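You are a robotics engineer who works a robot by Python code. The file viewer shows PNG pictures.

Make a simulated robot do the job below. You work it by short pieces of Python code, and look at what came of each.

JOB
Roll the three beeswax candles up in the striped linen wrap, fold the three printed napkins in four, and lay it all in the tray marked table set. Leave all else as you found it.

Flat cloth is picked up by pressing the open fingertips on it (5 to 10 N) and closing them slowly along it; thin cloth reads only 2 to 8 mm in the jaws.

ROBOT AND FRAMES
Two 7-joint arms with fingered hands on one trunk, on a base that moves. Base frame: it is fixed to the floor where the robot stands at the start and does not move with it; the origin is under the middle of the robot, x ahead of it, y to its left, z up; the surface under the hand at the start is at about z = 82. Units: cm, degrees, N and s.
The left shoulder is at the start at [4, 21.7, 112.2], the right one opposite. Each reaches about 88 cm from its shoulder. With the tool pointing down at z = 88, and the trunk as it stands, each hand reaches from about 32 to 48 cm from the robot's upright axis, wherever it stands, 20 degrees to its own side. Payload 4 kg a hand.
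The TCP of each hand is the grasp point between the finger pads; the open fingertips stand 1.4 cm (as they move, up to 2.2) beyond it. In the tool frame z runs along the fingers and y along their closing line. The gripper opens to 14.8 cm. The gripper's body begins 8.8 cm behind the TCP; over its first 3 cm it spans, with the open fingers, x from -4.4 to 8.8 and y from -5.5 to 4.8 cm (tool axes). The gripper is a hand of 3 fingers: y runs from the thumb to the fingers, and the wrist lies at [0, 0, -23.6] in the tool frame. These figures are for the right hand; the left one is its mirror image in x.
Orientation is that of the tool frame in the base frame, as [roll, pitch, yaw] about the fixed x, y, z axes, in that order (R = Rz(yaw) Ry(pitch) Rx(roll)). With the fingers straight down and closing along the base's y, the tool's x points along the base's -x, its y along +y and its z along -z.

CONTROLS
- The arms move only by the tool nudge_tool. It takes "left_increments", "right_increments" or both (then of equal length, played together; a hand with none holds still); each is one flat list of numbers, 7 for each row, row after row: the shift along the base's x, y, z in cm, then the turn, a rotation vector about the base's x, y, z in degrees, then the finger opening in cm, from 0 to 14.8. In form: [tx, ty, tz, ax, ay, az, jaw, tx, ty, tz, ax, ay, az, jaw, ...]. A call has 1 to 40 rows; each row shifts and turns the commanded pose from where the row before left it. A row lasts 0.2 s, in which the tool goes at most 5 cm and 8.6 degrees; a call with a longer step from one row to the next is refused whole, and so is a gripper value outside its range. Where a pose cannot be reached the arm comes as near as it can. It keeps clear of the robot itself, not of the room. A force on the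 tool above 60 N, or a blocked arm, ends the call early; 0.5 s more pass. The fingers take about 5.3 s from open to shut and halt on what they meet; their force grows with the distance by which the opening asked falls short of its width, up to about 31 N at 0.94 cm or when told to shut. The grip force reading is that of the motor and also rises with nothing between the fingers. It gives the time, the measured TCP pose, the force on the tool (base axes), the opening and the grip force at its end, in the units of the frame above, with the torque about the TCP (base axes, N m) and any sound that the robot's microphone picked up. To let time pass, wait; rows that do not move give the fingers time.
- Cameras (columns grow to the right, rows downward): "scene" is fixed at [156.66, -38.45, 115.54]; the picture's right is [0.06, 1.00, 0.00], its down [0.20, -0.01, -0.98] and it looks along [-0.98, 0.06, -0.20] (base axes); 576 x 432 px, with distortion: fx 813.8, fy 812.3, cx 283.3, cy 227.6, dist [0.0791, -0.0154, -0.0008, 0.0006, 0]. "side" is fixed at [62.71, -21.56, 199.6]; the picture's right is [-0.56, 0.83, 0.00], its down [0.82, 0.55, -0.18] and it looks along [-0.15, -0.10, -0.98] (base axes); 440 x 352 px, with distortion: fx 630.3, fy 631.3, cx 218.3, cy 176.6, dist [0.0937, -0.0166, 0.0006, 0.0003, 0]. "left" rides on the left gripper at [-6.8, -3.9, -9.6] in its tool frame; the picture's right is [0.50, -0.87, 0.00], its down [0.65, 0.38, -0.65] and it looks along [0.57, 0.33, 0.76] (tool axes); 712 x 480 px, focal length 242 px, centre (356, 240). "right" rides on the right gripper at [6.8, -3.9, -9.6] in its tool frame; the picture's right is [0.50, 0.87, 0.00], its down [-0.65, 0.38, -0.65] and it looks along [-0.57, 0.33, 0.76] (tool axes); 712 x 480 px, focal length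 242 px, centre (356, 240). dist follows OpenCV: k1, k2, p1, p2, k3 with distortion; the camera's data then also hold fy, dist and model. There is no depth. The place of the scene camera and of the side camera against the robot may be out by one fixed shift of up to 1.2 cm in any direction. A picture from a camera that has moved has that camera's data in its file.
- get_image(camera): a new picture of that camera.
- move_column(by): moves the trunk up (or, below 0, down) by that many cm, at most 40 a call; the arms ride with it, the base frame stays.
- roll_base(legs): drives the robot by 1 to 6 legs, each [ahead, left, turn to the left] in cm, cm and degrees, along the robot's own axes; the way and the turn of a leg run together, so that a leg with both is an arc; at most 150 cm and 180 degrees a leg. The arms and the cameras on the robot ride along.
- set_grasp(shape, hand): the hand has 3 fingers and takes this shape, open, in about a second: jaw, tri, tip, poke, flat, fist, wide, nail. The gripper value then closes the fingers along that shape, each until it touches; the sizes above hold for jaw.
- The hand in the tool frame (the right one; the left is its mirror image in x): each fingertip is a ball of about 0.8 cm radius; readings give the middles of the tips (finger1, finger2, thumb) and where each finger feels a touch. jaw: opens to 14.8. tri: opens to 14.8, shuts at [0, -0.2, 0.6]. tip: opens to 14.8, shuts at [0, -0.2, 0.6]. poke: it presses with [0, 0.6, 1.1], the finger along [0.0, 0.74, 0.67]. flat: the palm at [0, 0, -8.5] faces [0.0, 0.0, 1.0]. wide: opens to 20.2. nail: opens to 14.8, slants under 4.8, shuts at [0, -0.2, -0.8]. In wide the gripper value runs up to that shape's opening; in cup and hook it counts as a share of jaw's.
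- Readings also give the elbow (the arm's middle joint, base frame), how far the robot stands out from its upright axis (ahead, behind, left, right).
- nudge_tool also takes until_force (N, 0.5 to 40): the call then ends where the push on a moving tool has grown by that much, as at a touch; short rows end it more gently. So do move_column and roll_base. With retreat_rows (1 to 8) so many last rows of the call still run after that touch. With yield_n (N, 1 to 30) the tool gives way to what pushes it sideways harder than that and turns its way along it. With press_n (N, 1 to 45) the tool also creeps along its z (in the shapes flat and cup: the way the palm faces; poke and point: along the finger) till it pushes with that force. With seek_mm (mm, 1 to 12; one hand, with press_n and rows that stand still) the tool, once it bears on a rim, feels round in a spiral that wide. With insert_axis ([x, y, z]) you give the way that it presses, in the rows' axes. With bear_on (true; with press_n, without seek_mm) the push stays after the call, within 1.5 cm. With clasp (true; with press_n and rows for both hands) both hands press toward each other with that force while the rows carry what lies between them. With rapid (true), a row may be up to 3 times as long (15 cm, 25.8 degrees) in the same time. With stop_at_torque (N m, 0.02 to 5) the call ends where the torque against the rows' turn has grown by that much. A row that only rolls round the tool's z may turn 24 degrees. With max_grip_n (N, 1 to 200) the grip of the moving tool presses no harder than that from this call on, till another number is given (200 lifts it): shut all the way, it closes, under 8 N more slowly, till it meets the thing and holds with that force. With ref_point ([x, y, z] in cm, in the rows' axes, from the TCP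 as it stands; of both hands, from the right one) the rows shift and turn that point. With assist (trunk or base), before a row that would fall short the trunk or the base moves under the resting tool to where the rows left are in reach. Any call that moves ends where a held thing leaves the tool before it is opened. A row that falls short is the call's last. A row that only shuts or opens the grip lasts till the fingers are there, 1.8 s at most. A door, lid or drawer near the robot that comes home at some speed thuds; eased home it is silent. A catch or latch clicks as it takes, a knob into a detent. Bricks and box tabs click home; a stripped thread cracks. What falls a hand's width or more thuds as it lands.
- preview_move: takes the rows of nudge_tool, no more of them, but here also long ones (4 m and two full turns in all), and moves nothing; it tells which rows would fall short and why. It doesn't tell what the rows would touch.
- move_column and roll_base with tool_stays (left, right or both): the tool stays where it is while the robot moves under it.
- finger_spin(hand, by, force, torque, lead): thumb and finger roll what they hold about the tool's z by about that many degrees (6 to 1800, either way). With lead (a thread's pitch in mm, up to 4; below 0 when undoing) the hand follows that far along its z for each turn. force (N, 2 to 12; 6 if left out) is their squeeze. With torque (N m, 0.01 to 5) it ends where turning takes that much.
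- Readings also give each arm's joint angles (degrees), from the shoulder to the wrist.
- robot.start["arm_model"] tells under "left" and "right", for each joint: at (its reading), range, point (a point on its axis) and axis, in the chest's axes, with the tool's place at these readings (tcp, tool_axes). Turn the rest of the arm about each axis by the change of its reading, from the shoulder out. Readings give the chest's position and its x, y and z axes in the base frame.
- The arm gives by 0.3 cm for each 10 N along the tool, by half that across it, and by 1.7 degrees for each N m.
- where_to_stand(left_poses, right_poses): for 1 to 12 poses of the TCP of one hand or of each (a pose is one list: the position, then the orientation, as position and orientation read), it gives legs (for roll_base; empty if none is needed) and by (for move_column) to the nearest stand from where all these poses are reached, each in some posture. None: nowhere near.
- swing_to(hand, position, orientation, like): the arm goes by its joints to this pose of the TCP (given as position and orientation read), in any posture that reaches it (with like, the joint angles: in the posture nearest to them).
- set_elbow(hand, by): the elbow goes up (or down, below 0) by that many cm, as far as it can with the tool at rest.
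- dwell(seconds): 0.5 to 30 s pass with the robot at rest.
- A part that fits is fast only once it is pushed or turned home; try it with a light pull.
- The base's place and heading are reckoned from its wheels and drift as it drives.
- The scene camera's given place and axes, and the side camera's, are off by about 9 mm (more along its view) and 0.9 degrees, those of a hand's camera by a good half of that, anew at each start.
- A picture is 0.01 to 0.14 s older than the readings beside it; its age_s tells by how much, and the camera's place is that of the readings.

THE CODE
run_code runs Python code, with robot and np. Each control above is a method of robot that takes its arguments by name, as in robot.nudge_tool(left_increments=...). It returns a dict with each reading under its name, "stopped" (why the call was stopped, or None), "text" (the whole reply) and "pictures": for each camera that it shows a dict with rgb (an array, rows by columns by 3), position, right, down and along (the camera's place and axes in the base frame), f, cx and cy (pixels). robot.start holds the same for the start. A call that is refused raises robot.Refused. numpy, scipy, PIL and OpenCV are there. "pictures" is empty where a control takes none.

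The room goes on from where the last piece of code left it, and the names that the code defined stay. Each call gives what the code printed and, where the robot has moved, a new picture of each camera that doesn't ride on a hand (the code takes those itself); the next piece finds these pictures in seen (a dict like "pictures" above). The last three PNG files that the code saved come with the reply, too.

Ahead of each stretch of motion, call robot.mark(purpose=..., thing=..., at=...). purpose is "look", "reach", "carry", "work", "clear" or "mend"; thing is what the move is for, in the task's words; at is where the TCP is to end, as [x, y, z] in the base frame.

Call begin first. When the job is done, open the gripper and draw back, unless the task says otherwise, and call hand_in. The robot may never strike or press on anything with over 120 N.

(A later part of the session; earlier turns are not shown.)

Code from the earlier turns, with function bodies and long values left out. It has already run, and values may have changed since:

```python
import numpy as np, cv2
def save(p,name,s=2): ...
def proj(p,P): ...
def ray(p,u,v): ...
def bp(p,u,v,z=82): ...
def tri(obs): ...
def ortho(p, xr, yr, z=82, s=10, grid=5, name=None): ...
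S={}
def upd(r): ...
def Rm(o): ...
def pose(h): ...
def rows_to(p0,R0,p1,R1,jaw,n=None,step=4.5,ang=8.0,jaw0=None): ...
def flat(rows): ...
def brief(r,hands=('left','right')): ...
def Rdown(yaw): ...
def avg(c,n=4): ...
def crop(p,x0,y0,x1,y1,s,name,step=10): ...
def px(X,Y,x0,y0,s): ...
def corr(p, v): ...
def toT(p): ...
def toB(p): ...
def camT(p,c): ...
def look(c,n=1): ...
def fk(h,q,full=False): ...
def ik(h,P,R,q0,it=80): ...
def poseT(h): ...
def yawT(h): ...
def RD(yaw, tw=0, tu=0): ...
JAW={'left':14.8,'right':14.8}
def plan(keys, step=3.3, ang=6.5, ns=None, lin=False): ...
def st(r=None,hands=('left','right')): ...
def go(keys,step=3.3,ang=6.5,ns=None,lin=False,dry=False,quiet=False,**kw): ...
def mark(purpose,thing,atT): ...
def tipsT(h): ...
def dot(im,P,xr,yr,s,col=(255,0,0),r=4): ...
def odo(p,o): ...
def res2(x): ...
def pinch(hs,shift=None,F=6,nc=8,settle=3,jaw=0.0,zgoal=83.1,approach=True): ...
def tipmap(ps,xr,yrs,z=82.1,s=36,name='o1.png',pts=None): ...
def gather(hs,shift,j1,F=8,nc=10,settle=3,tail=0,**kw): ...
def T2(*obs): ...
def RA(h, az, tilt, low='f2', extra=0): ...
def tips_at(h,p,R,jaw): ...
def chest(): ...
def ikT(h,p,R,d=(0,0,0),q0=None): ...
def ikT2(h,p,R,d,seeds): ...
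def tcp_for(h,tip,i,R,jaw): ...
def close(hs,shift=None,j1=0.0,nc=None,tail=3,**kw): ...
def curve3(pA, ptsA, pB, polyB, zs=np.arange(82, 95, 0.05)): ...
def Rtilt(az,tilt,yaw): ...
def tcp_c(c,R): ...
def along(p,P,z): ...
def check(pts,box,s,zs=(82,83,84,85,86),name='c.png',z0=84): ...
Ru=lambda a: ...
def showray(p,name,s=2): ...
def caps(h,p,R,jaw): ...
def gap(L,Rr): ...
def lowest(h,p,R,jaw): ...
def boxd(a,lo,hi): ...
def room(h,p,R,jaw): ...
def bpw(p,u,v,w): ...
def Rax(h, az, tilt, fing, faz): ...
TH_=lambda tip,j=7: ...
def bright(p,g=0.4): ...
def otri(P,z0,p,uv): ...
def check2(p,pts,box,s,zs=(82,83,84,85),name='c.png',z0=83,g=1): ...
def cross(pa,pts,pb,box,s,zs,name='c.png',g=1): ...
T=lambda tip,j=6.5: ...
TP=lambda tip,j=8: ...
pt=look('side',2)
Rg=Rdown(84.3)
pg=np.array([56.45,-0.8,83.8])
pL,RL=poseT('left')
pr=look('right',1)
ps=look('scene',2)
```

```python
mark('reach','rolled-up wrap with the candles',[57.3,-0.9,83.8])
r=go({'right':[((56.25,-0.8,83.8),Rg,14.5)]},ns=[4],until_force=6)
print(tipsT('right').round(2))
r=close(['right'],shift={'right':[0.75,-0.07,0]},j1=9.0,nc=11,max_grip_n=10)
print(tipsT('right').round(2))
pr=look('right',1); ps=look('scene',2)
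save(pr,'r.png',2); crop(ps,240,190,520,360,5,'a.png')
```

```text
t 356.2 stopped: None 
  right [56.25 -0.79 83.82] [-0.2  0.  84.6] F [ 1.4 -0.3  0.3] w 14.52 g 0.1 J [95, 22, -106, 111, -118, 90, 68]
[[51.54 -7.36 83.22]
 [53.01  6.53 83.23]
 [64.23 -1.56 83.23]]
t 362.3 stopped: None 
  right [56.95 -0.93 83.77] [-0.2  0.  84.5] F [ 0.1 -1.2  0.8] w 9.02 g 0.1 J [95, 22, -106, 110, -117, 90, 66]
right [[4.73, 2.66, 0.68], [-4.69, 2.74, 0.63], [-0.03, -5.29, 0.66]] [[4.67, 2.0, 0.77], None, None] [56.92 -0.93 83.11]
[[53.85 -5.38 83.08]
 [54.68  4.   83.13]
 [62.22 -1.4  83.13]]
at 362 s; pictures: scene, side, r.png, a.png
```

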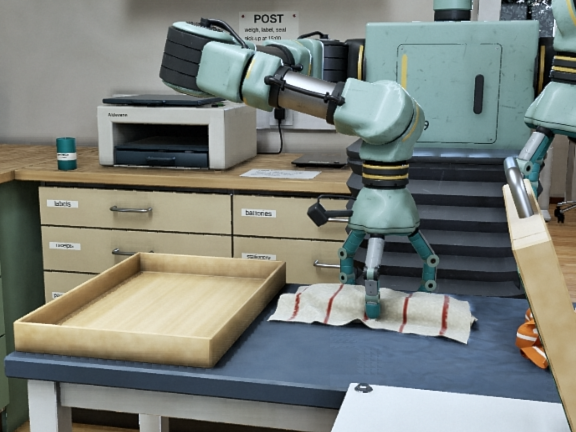

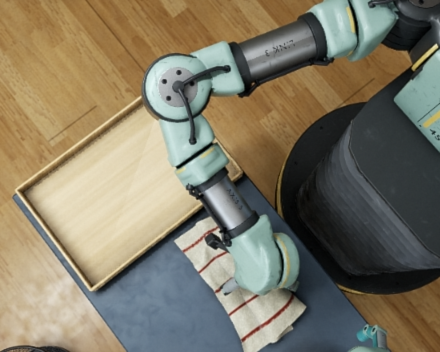

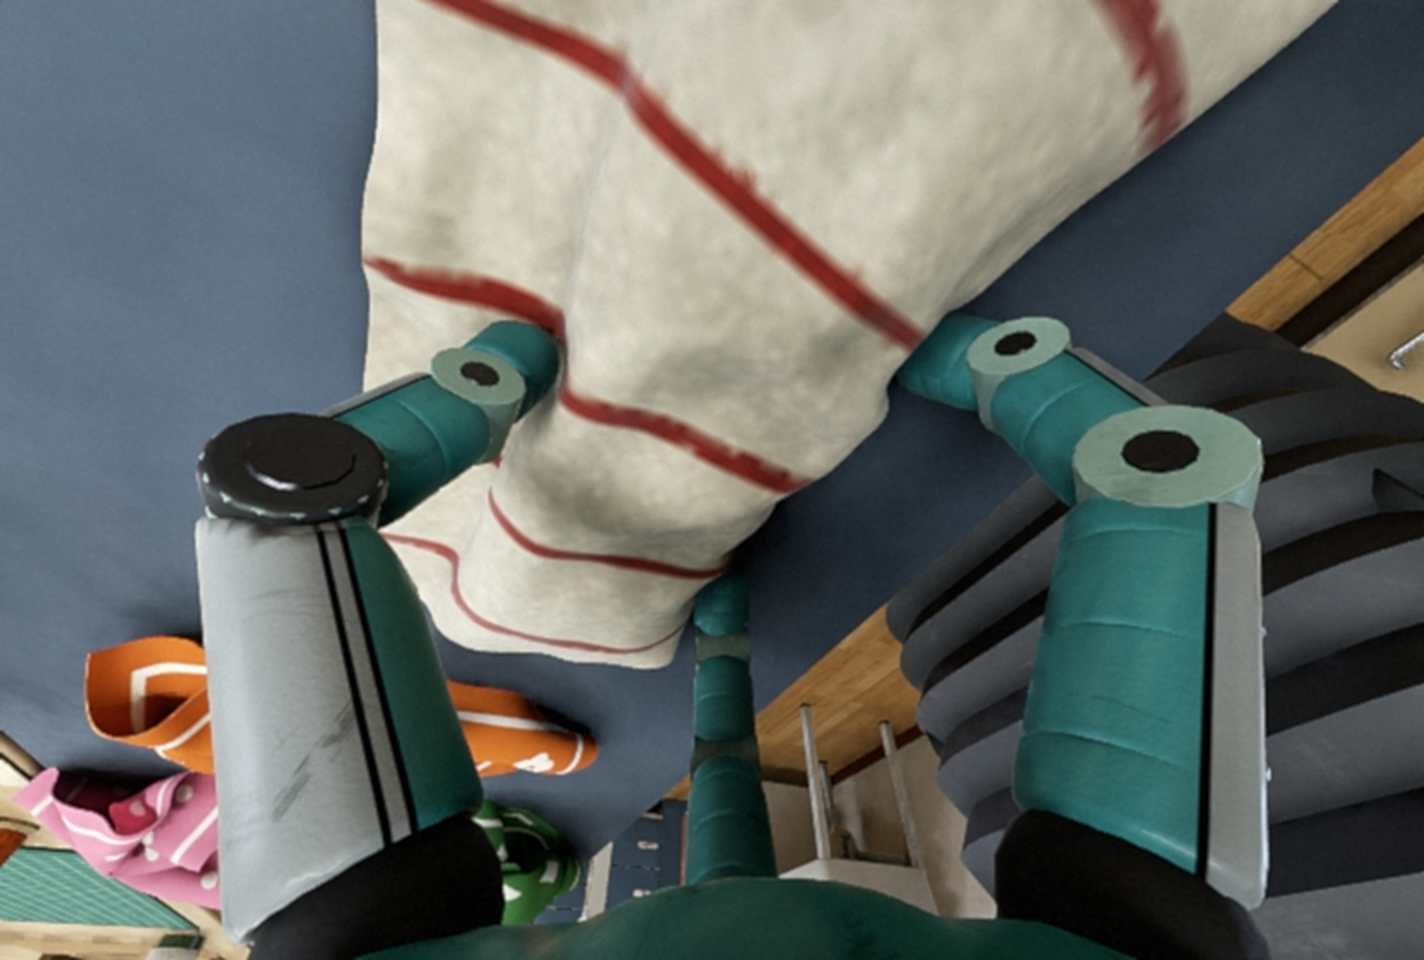

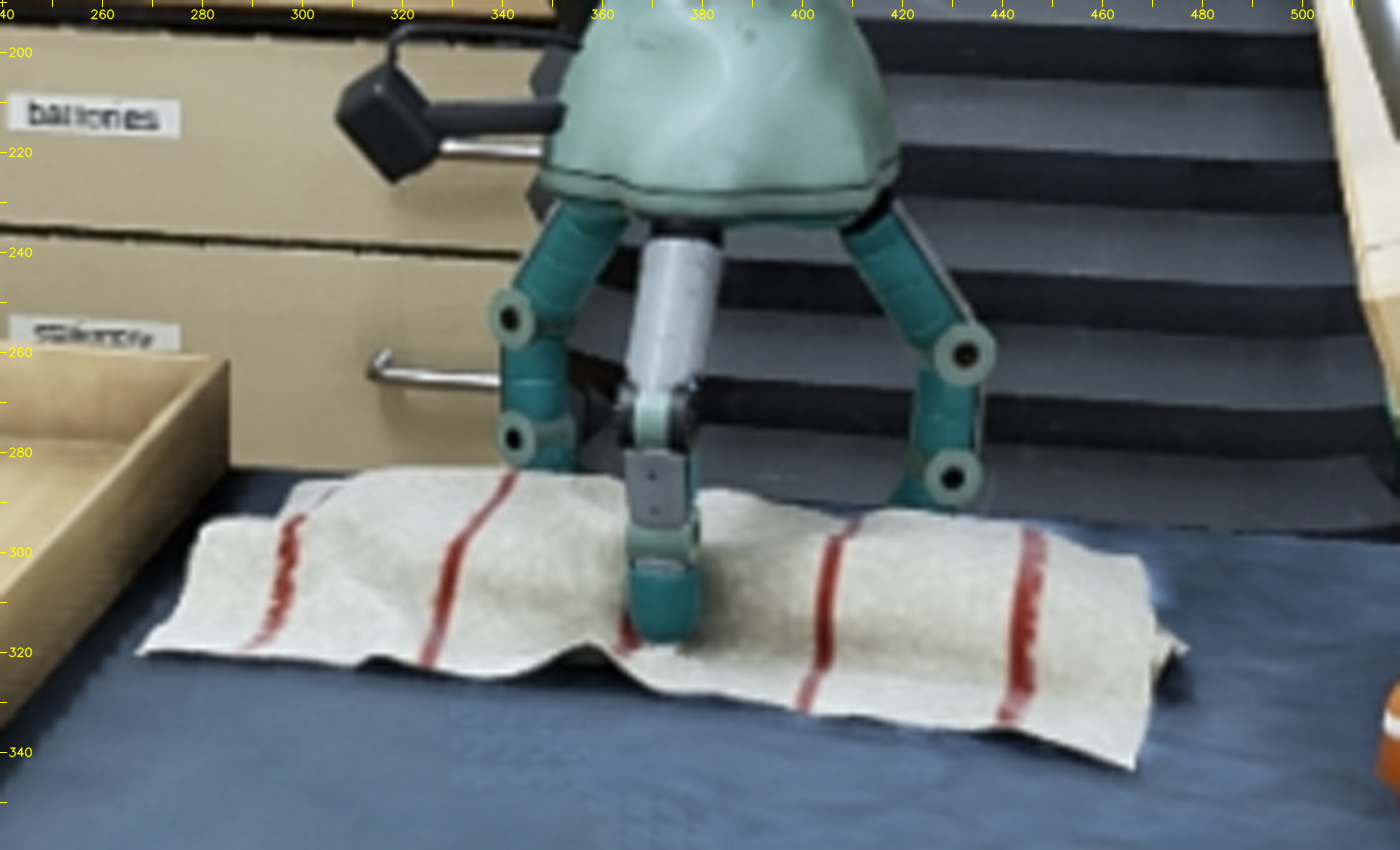

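```python
r=close(['right'],shift={'right':[0.3,-0.03,0]},j1=6.4,nc=6,max_grip_n=10)
print(tipsT('right').round(2))
pr=look('right',1); ps=look('scene',2); pt=look('side',2)
save(pr,'r.png',2); crop(ps,240,190,520,360,5,'a.png')
```

```text
t 365.0 stopped: None 
  right [57.3  -0.9  83.81] [-0.3  0.  84.5] F [ 1.4 -1.   1.1] w 5.4 g 0.2 J [95, 22, -106, 109, -117, 89, 66]
right [[2.77, 1.9, 0.62], [-2.81, 1.91, 0.49], [-0.01, -3.64, 0.63]] None [57.25 -0.88 83.23]
[[55.15 -3.48 83.18]
 [55.67  2.08 83.31]
 [60.93 -1.24 83.2 ]]
at 365 s; pictures: scene, side, r.png, a.png
```

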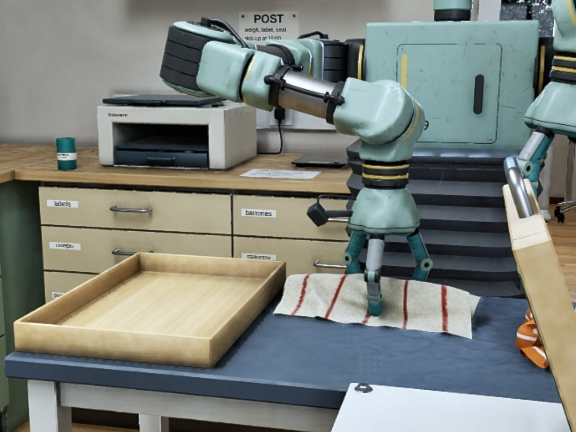

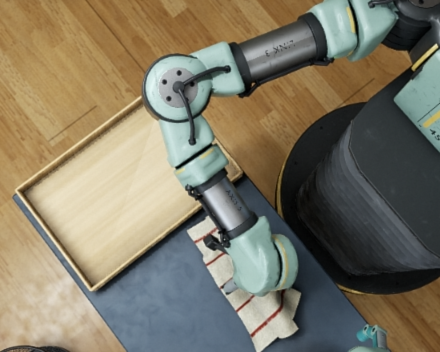

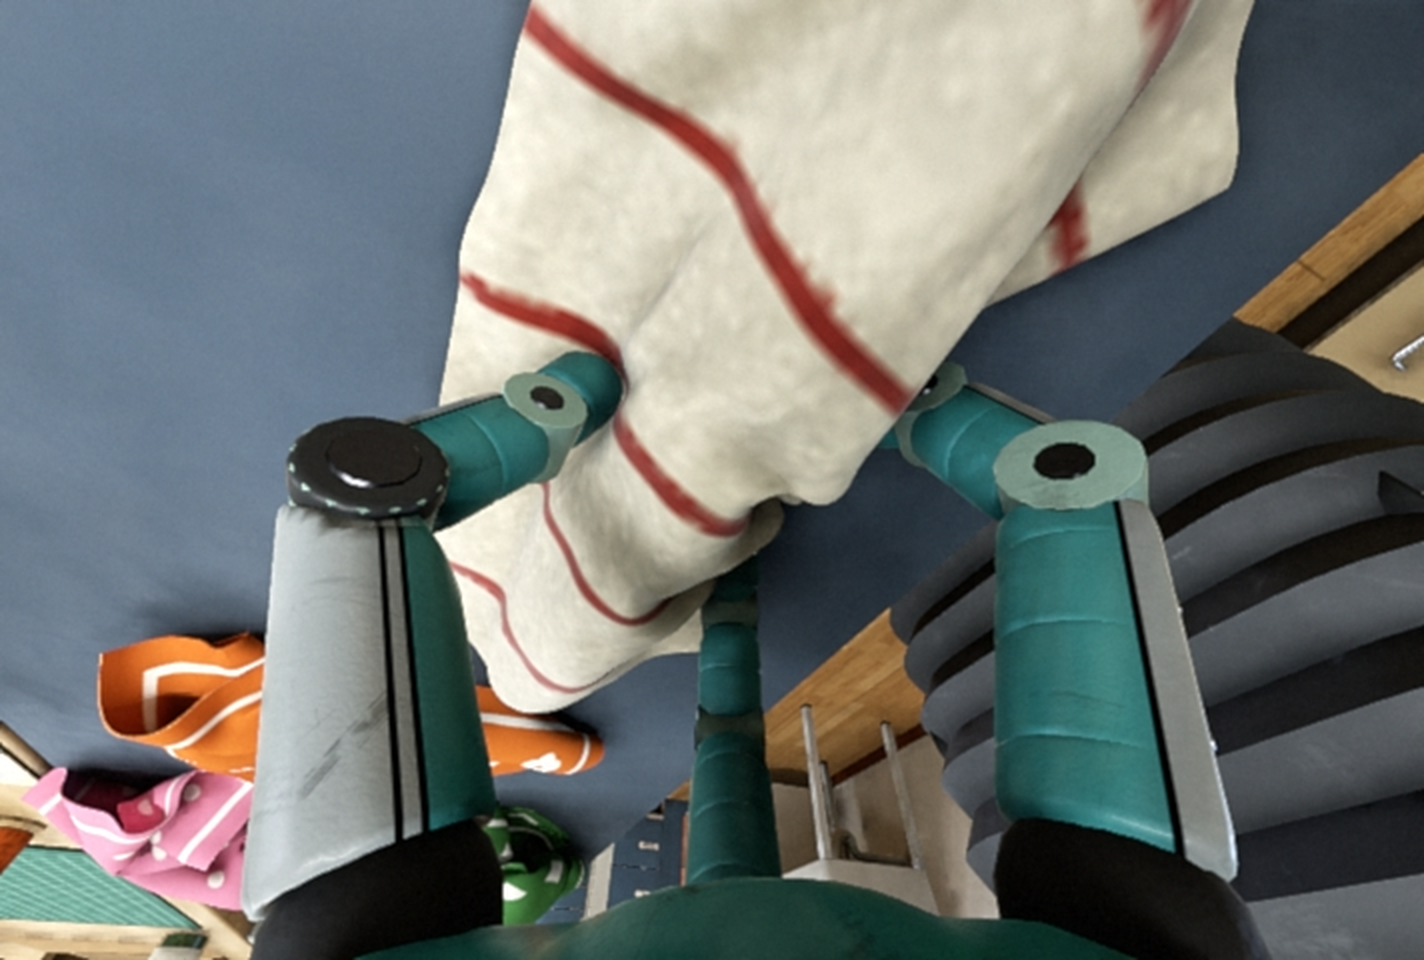

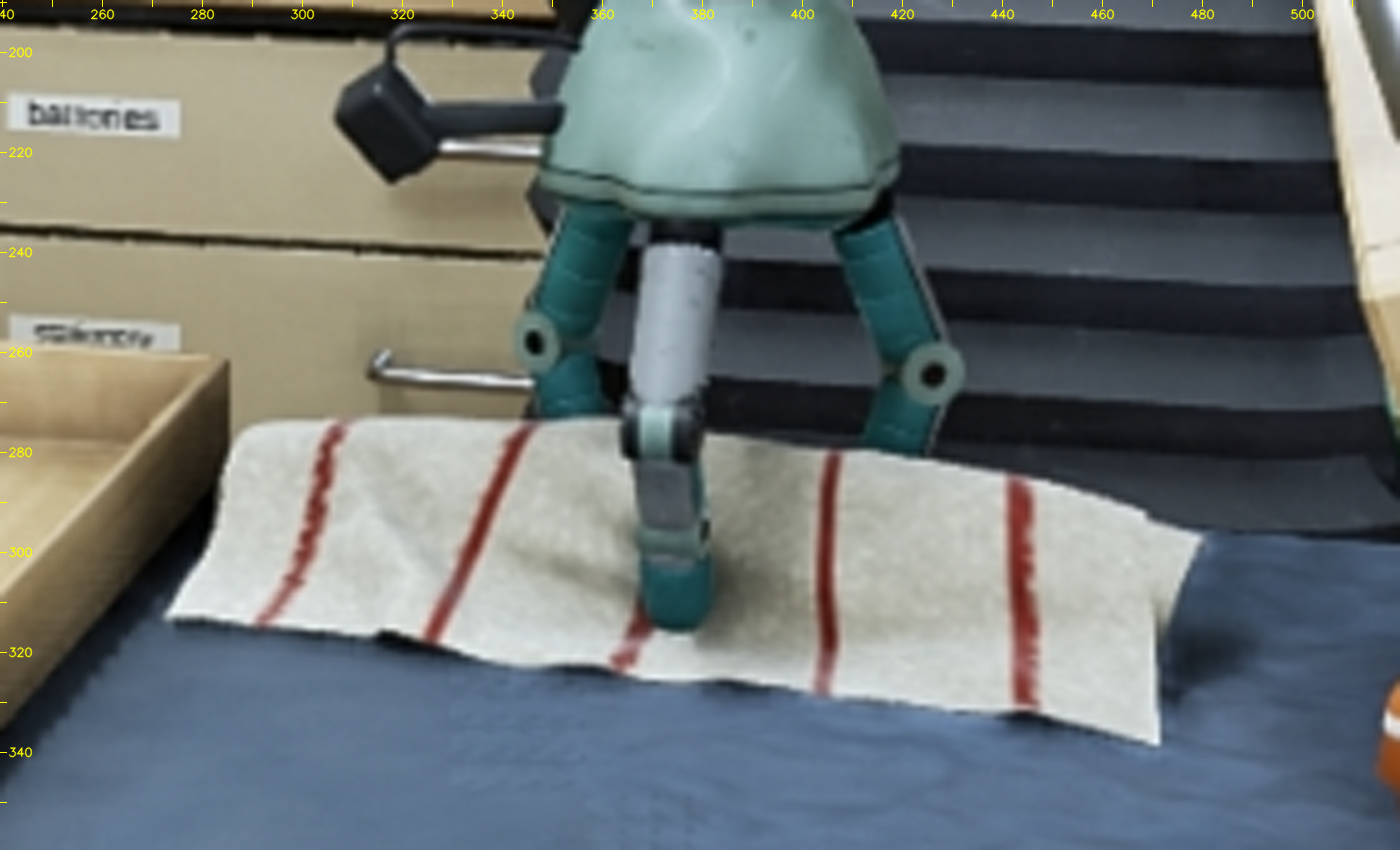

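```python
pl=look('left',2); save(pl,'l.png',2)
ortho(pt,(46,72),(-18,14),z=84,s=36,grid=2,name='o2.png')
print(S['text'] if 'text' in S else r['text'])
```

```text
t: 365.0
left_position: [59.2, 1.58, 96.99]
left_orientation: [172.0, -1.5, -27.4]
left_contact_force: [0.9, -1.0, 1.6]
left_mean force: [0.87, -1.02, 1.26]
left_ft_torque: [0.19, 0.16, -0.02]
left_width: 7.92
left_grasp_force: 0.0
left_shape: jaw
left_fingertips: [[-4.08, 2.32, 0.64], [4.15, 2.38, 0.56], [0.05, -4.8, 0.61]]
left_joint angles: [85.5, 38.8, -67.6, 116.8, -127.4, 126.1, 114.0]
left_elbow: [59.2, 31.2, 111.3]
right_position: [54.44, -17.9, 83.81]
right_orientation: [-179.7, 0.0, -112.8]
right_contact_force: [1.0, -1.4, 1.1]
right_mean force: [0.76, -1.57, 1.01]
right_ft_torque: [0.16, 0.02, 0.0]
right_width: 5.4
right_grasp_force: 0.2
right_shape: jaw
right_fingertips: [[2.77, 1.9, 0.62], [-2.81, 1.91, 0.49], [-0.01, -3.64, 0.63]]
right_joint angles: [95.0, 21.9, -106.0, 108.9, -117.0, 89.4, 65.6]
right_elbow: [41.4, -41.8, 114.8]
right joints allow a turn about the tool's z of: [140.0, -240.0]
trunk travel left (down, up): [-29.6, 21.0]
robot x, y, heading: [14.09, 1.03, -17.3]
stands out: [52.0, 28.0, 50.0, 39.0]
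chest position: [14.48, 0.82, 112.46]
chest axes: [[0.9548, -0.2971, -0.0047], [0.2971, 0.9548, -0.0005], [0.0046, -0.0009, 1.0]]
at 365 s; pictures: l.png, o2.png
```

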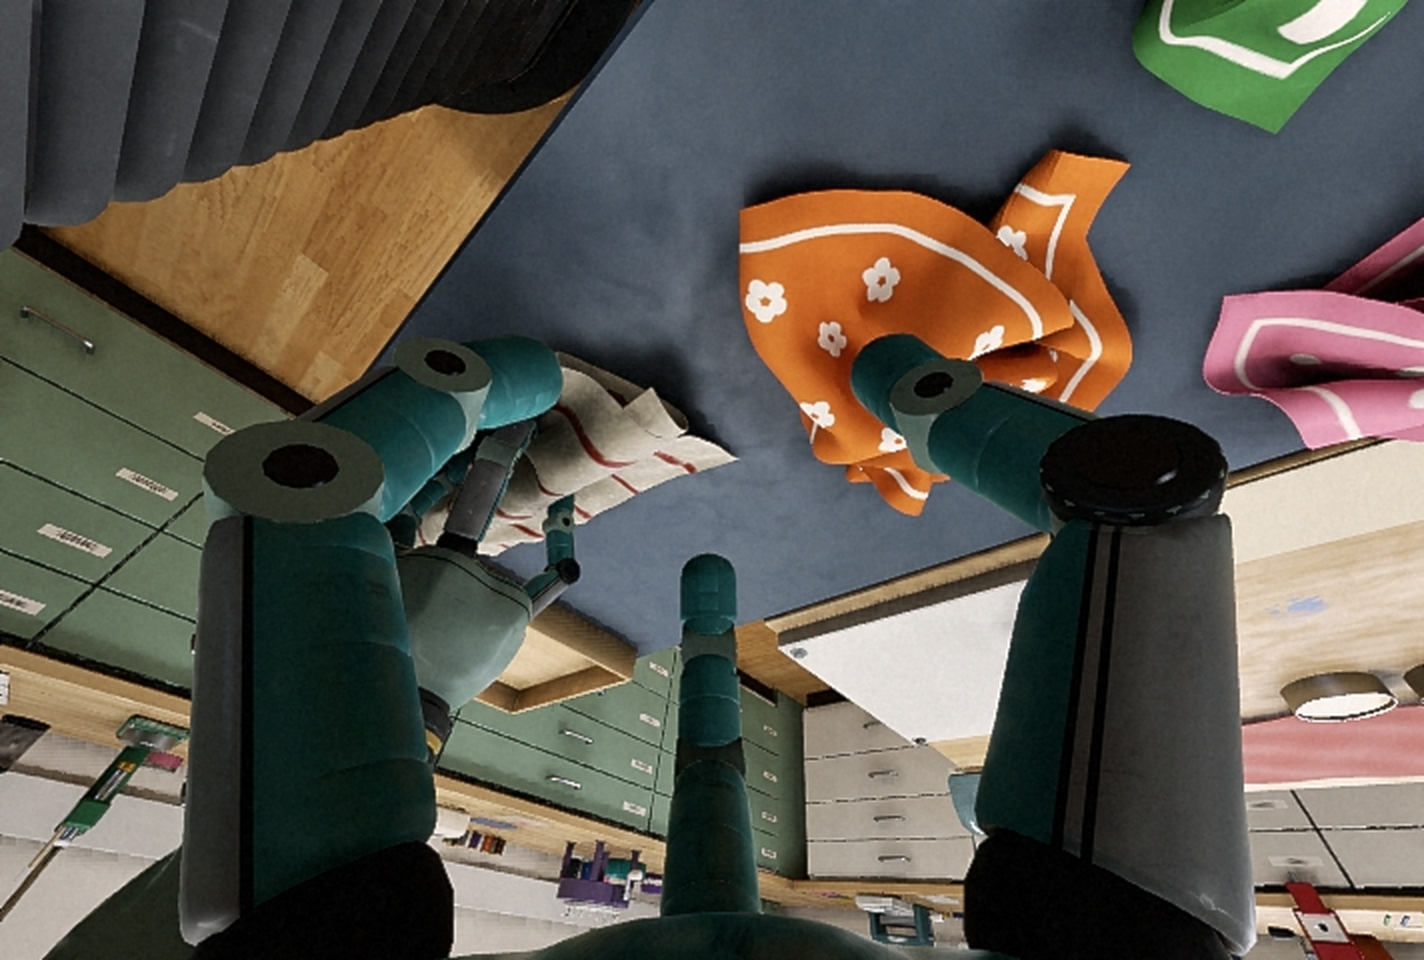

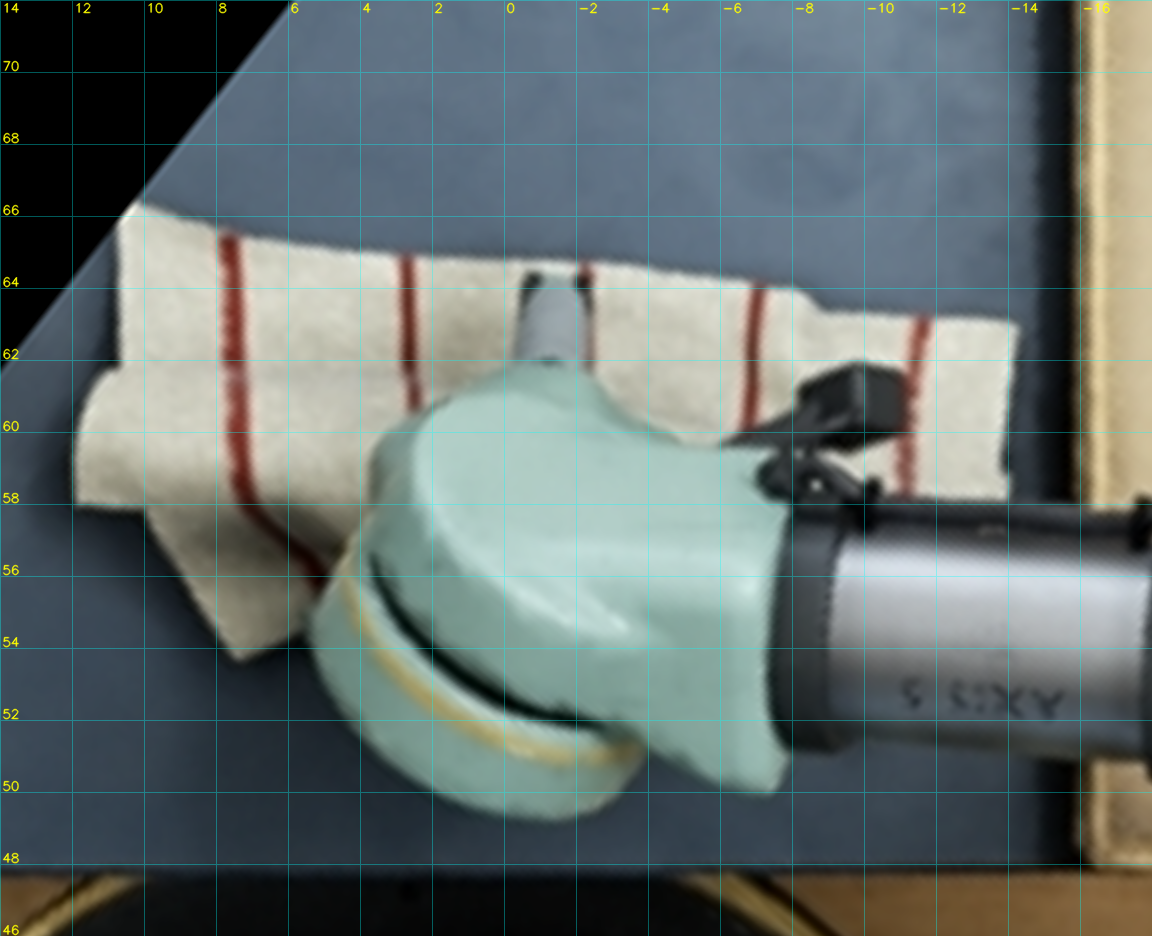

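```python
for x,y in [(290,275),(308,274),(345,274),(385,277),(406,280),(443,285),(468,292)]:
    print((x,y),[bpw(ps,x,y,w).round(1).tolist() for w in (55.5,57,58.5)])
for n,(x,y) in {'a':(910,412),'b':(835,500),'c':(740,528),'k1':(730,155),'k0':(690,130),'k2':(622,425),'k3':(548,510),'k4':(502,598),'top':(1150,70),'low':(1230,187),'low2':(1075,260)}.items():
    print(n,[bp(pr,x/2,y/2,z).round(1).tolist() for z in (82.5,84,85.5,86.5)])
crop(pl,200,160,400,300,7,'c.png')
crop(pr,240,120,520,380,4,'r.png')
```

```text
(290, 275) [[55.5, -13.7, 85.3], [57.0, -13.3, 85.7], [58.5, -13.0, 86.2]]
(308, 274) [[55.5, -11.2, 85.6], [57.0, -10.8, 86.1], [58.5, -10.5, 86.5]]
(345, 274) [[55.5, -6.0, 86.0], [57.0, -5.8, 86.4], [58.5, -5.6, 86.8]]
(385, 277) [[55.5, -0.6, 86.0], [57.0, -0.5, 86.4], [58.5, -0.3, 86.8]]
(406, 280) [[55.5, 2.2, 85.7], [57.0, 2.3, 86.1], [58.5, 2.4, 86.6]]
(443, 285) [[55.5, 7.0, 85.4], [57.0, 7.1, 85.8], [58.5, 7.1, 86.2]]
(468, 292) [[55.5, 10.2, 84.7], [57.0, 10.3, 85.1], [58.5, 10.3, 85.5]]
a [[53.0, -3.6, 82.5], [54.1, -4.2, 84.0], [55.1, -4.7, 85.5], [55.8, -5.1, 86.5]]
b [[53.0, -0.1, 82.5], [54.1, -1.2, 84.0], [55.1, -2.2, 85.5], [55.8, -2.9, 86.5]]
c [[55.1, 2.2, 82.5], [55.9, 0.8, 84.0], [56.7, -0.5, 85.5], [57.2, -1.5, 86.5]]
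k1 [[59.8, -6.7, 82.5], [60.0, -6.9, 84.0], [60.1, -7.0, 85.5], [60.2, -7.1, 86.5]]
k0 [[60.7, -6.8, 82.5], [60.7, -6.9, 84.0], [60.7, -7.0, 85.5], [60.7, -7.1, 86.5]]
k2 [[59.8, -0.1, 82.5], [59.9, -1.1, 84.0], [60.1, -2.2, 85.5], [60.2, -2.9, 86.5]]
k3 [[60.9, 3.9, 82.5], [60.9, 2.3, 84.0], [60.9, 0.7, 85.5], [60.9, -0.4, 86.5]]
k4 [[61.5, 9.2, 82.5], [61.4, 6.8, 84.0], [61.3, 4.5, 85.5], [61.2, 3.0, 86.5]]
top [[53.8, -10.9, 82.5], [54.8, -10.4, 84.0], [55.7, -10.0, 85.5], [56.4, -9.7, 86.5]]
low [[50.7, -10.4, 82.5], [52.1, -10.0, 84.0], [53.5, -9.6, 85.5], [54.4, -9.4, 86.5]]
low2 [[52.3, -8.1, 82.5], [53.5, -8.1, 84.0], [54.6, -8.0, 85.5], [55.4, -8.0, 86.5]]
at 365 s; pictures: c.png, r.png
```

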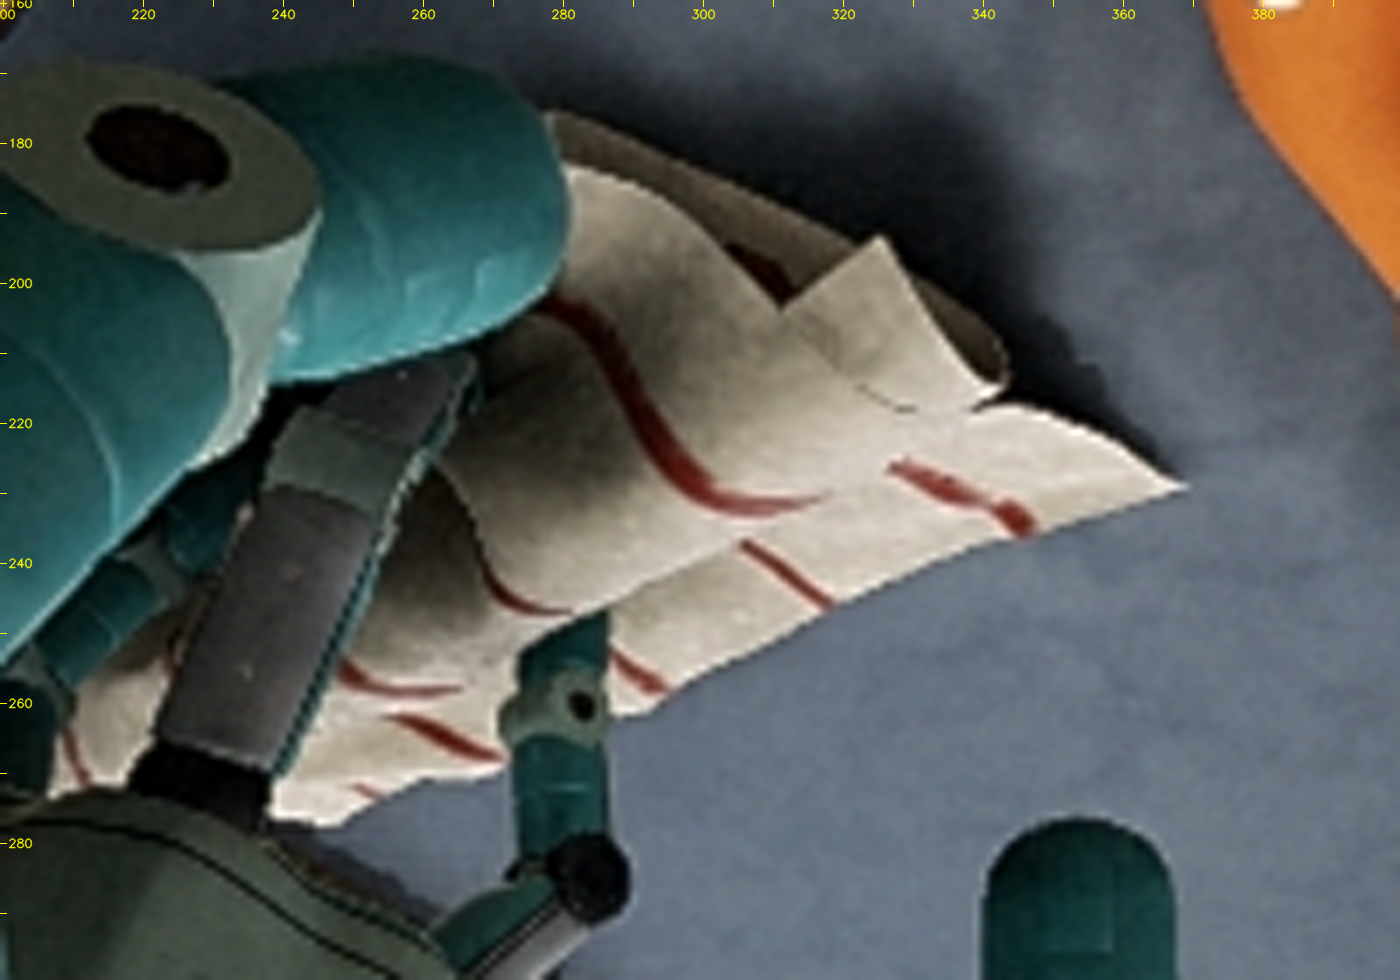

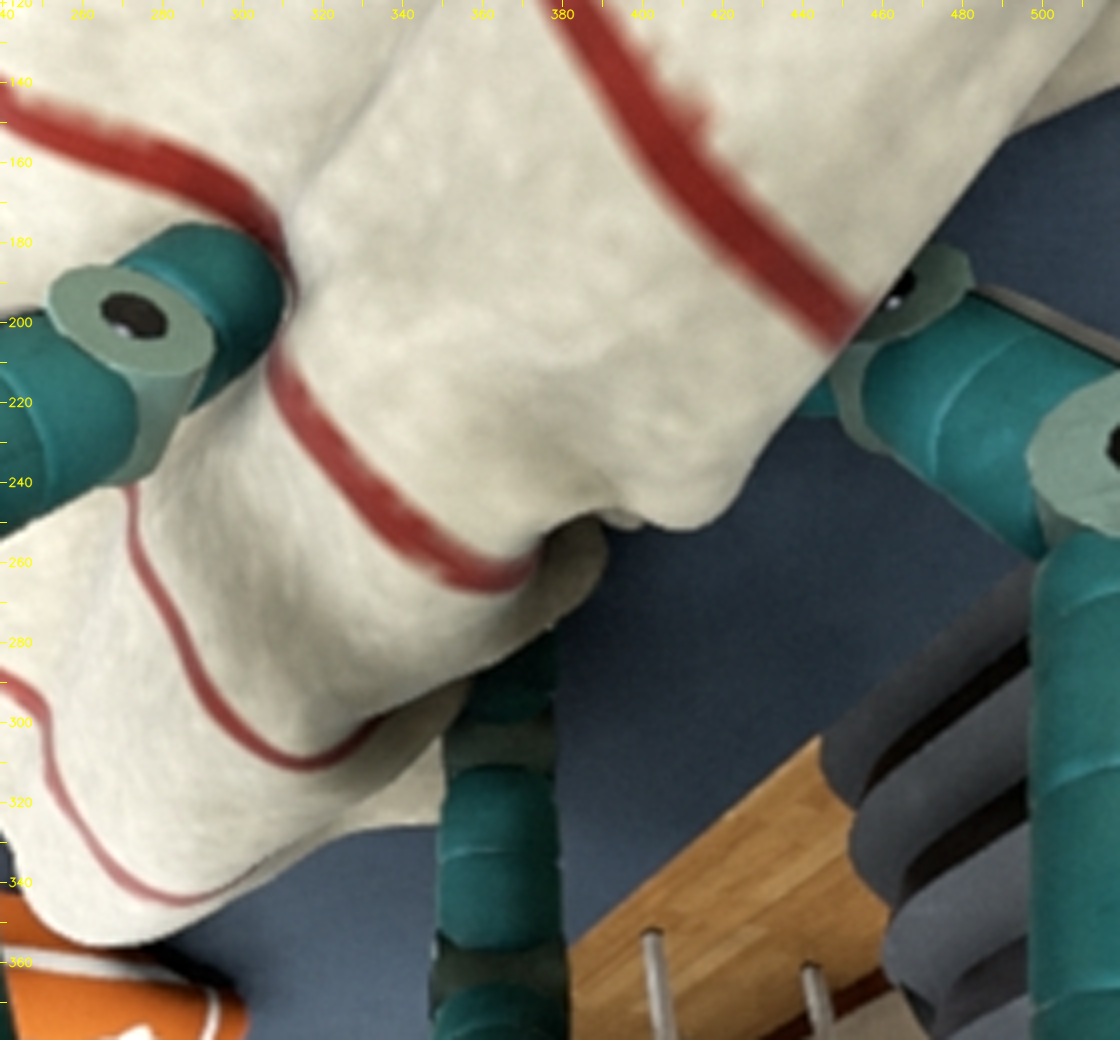

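```python
JAW['right']=5.4
r=close(['right'],shift={'right':[0.1,0,0]},j1=4.7,nc=2,max_grip_n=7)
print(tipsT('right').round(2))
pr=look('right',1); ps=look('scene',2); pt=look('side',2)
save(pr,'r.png',2); crop(ps,240,190,520,360,5,'a.png')
```

```text
t 366.1 stopped: None 
  right [57.42 -0.96 83.75] [-0.2  0.  84.5] F [-0.4 -0.7 -0.4] w 5.28 g 6.8 J [95, 22, -106, 109, -117, 89, 65]
right [[2.35, 1.82, 0.47], [-2.41, 1.81, 0.41], [-0.01, -3.64, 0.63]] [[2.36, 1.08, 0.51], None, None] [57.43 -0.93 83.25]
[[55.39 -3.12 83.27]
 [55.85  1.61 83.33]
 [61.05 -1.3  83.13]]
at 369 s; pictures: scene, side, r.png, a.png
```

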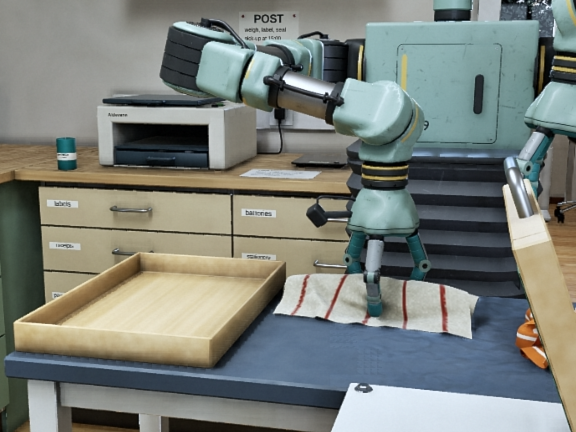

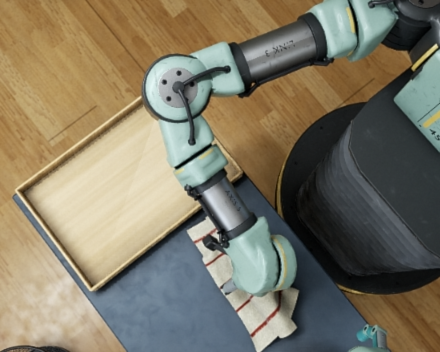

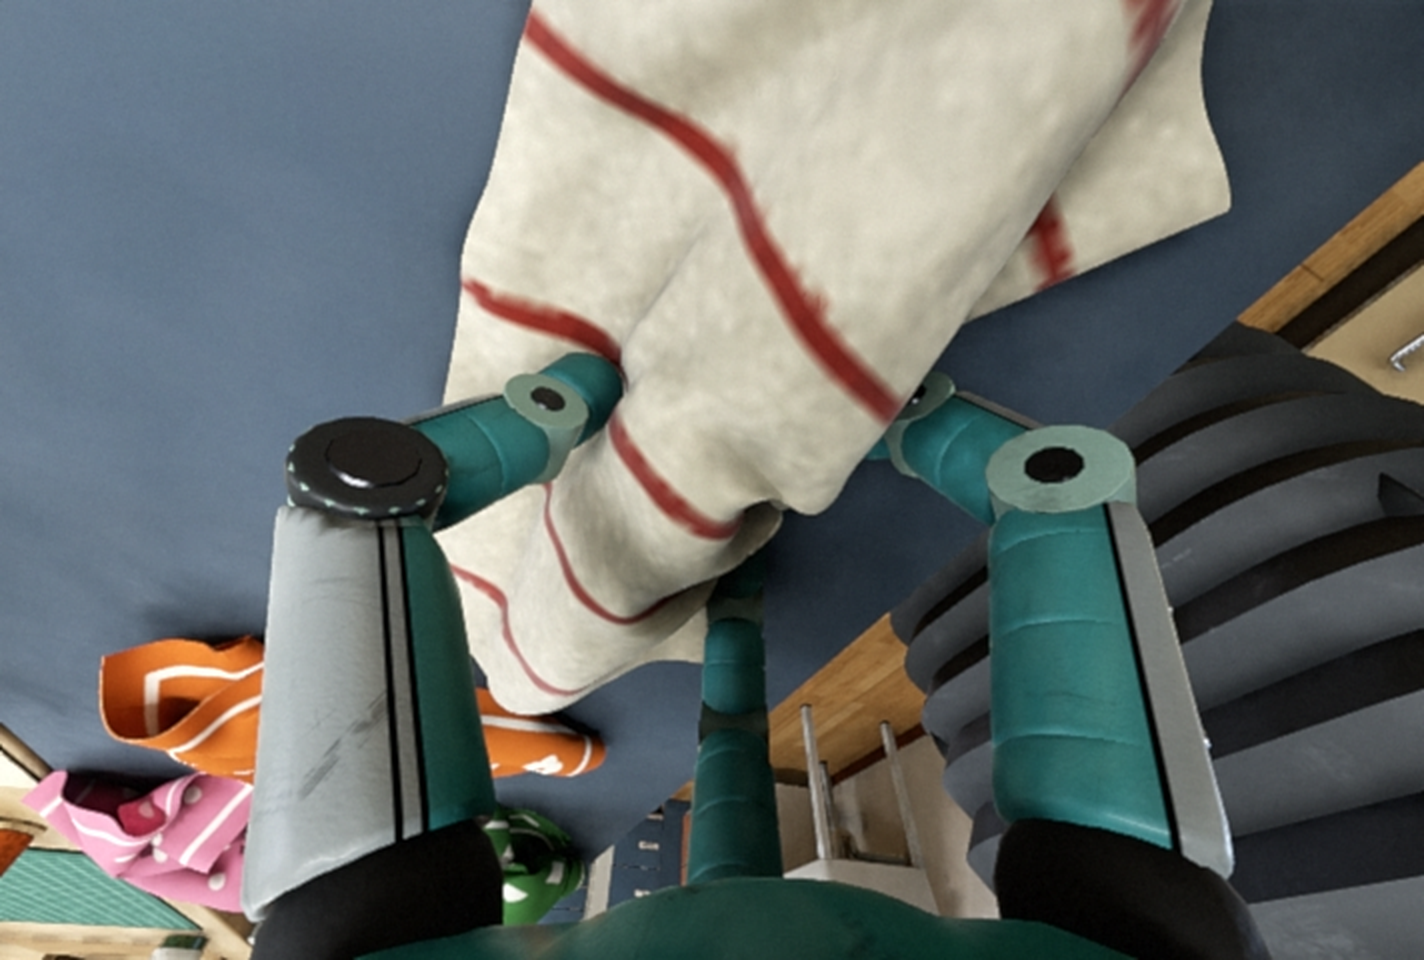

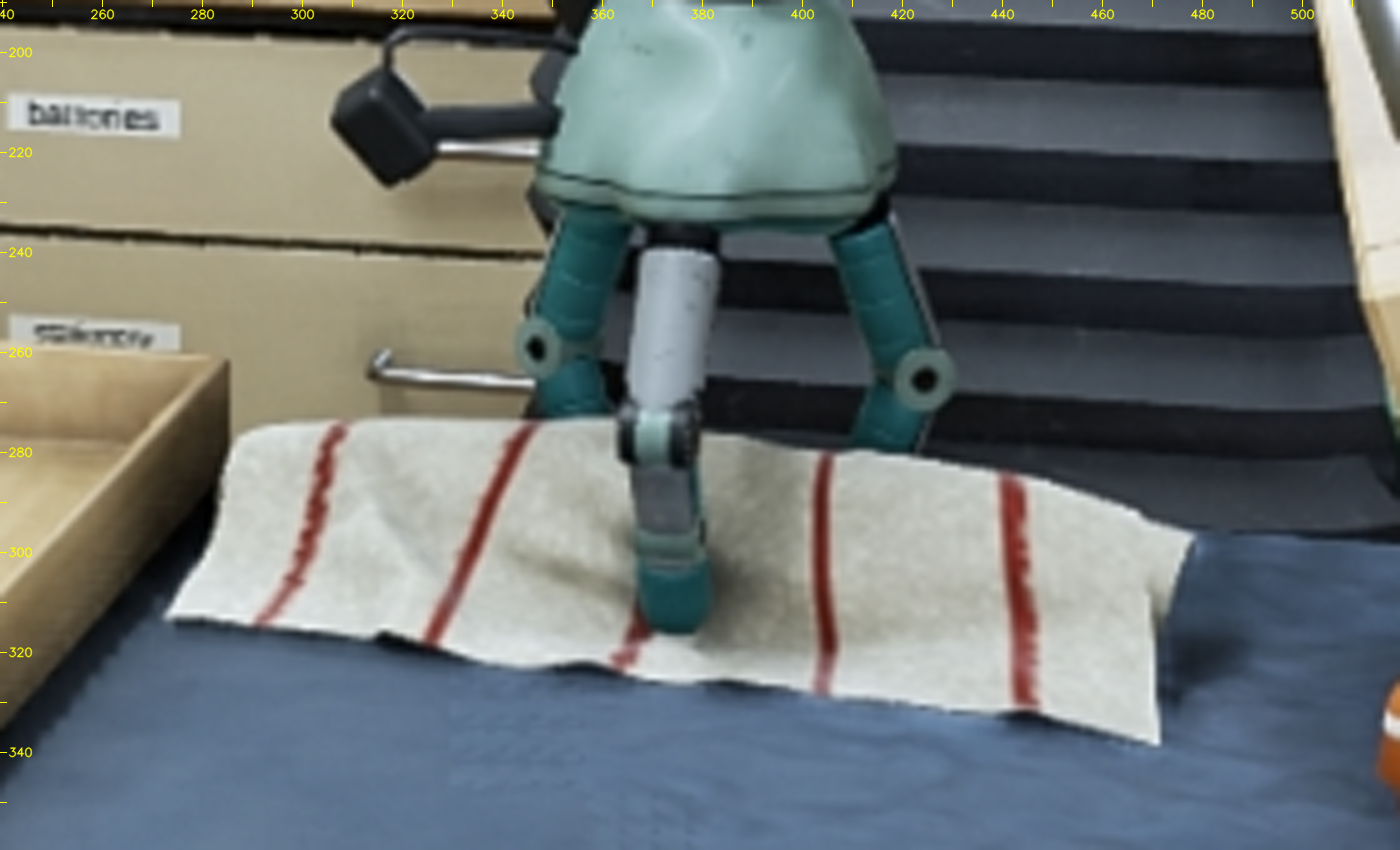

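```python
mark('carry','rolled-up wrap with the candles',[65.5,-32.3,84.4])
p0,R0=poseT('right')
r=go({'right':[(p0+[0,0,0.6],None,4.7),(p0+[0,-0.3,4.5],None,4.7)]},ns=[2,4])
print(S['right_fingertips'],r.get('right_touch'),S['right_ft_torque'])
pr=look('right',1); ps=look('scene',2); pl=look('left',2)
save(pr,'r.png',2); crop(ps,240,170,520,340,5,'a.png'); crop(pl,200,160,400,300,6,'c.png')
```

```text
t 371.6 stopped: None 
  right [57.43 -1.26 88.26] [-0.2 -0.1 84.6] F [ 0.9 -0.3 -2.3] w 5.26 g 6.9 J [100, 23, -104, 110, -113, 93, 63]
   {'right_touch': [[2.3, 1.13, 0.41], None, None]}
[[2.3, 1.78, 0.42], [-2.41, 1.81, 0.41], [-0.01, -3.64, 0.63]] [[2.3, 1.13, 0.41], None, None] [0.13, 0.15, 0.0]
at 374 s; pictures: scene, side, r.png, a.png, c.png
```

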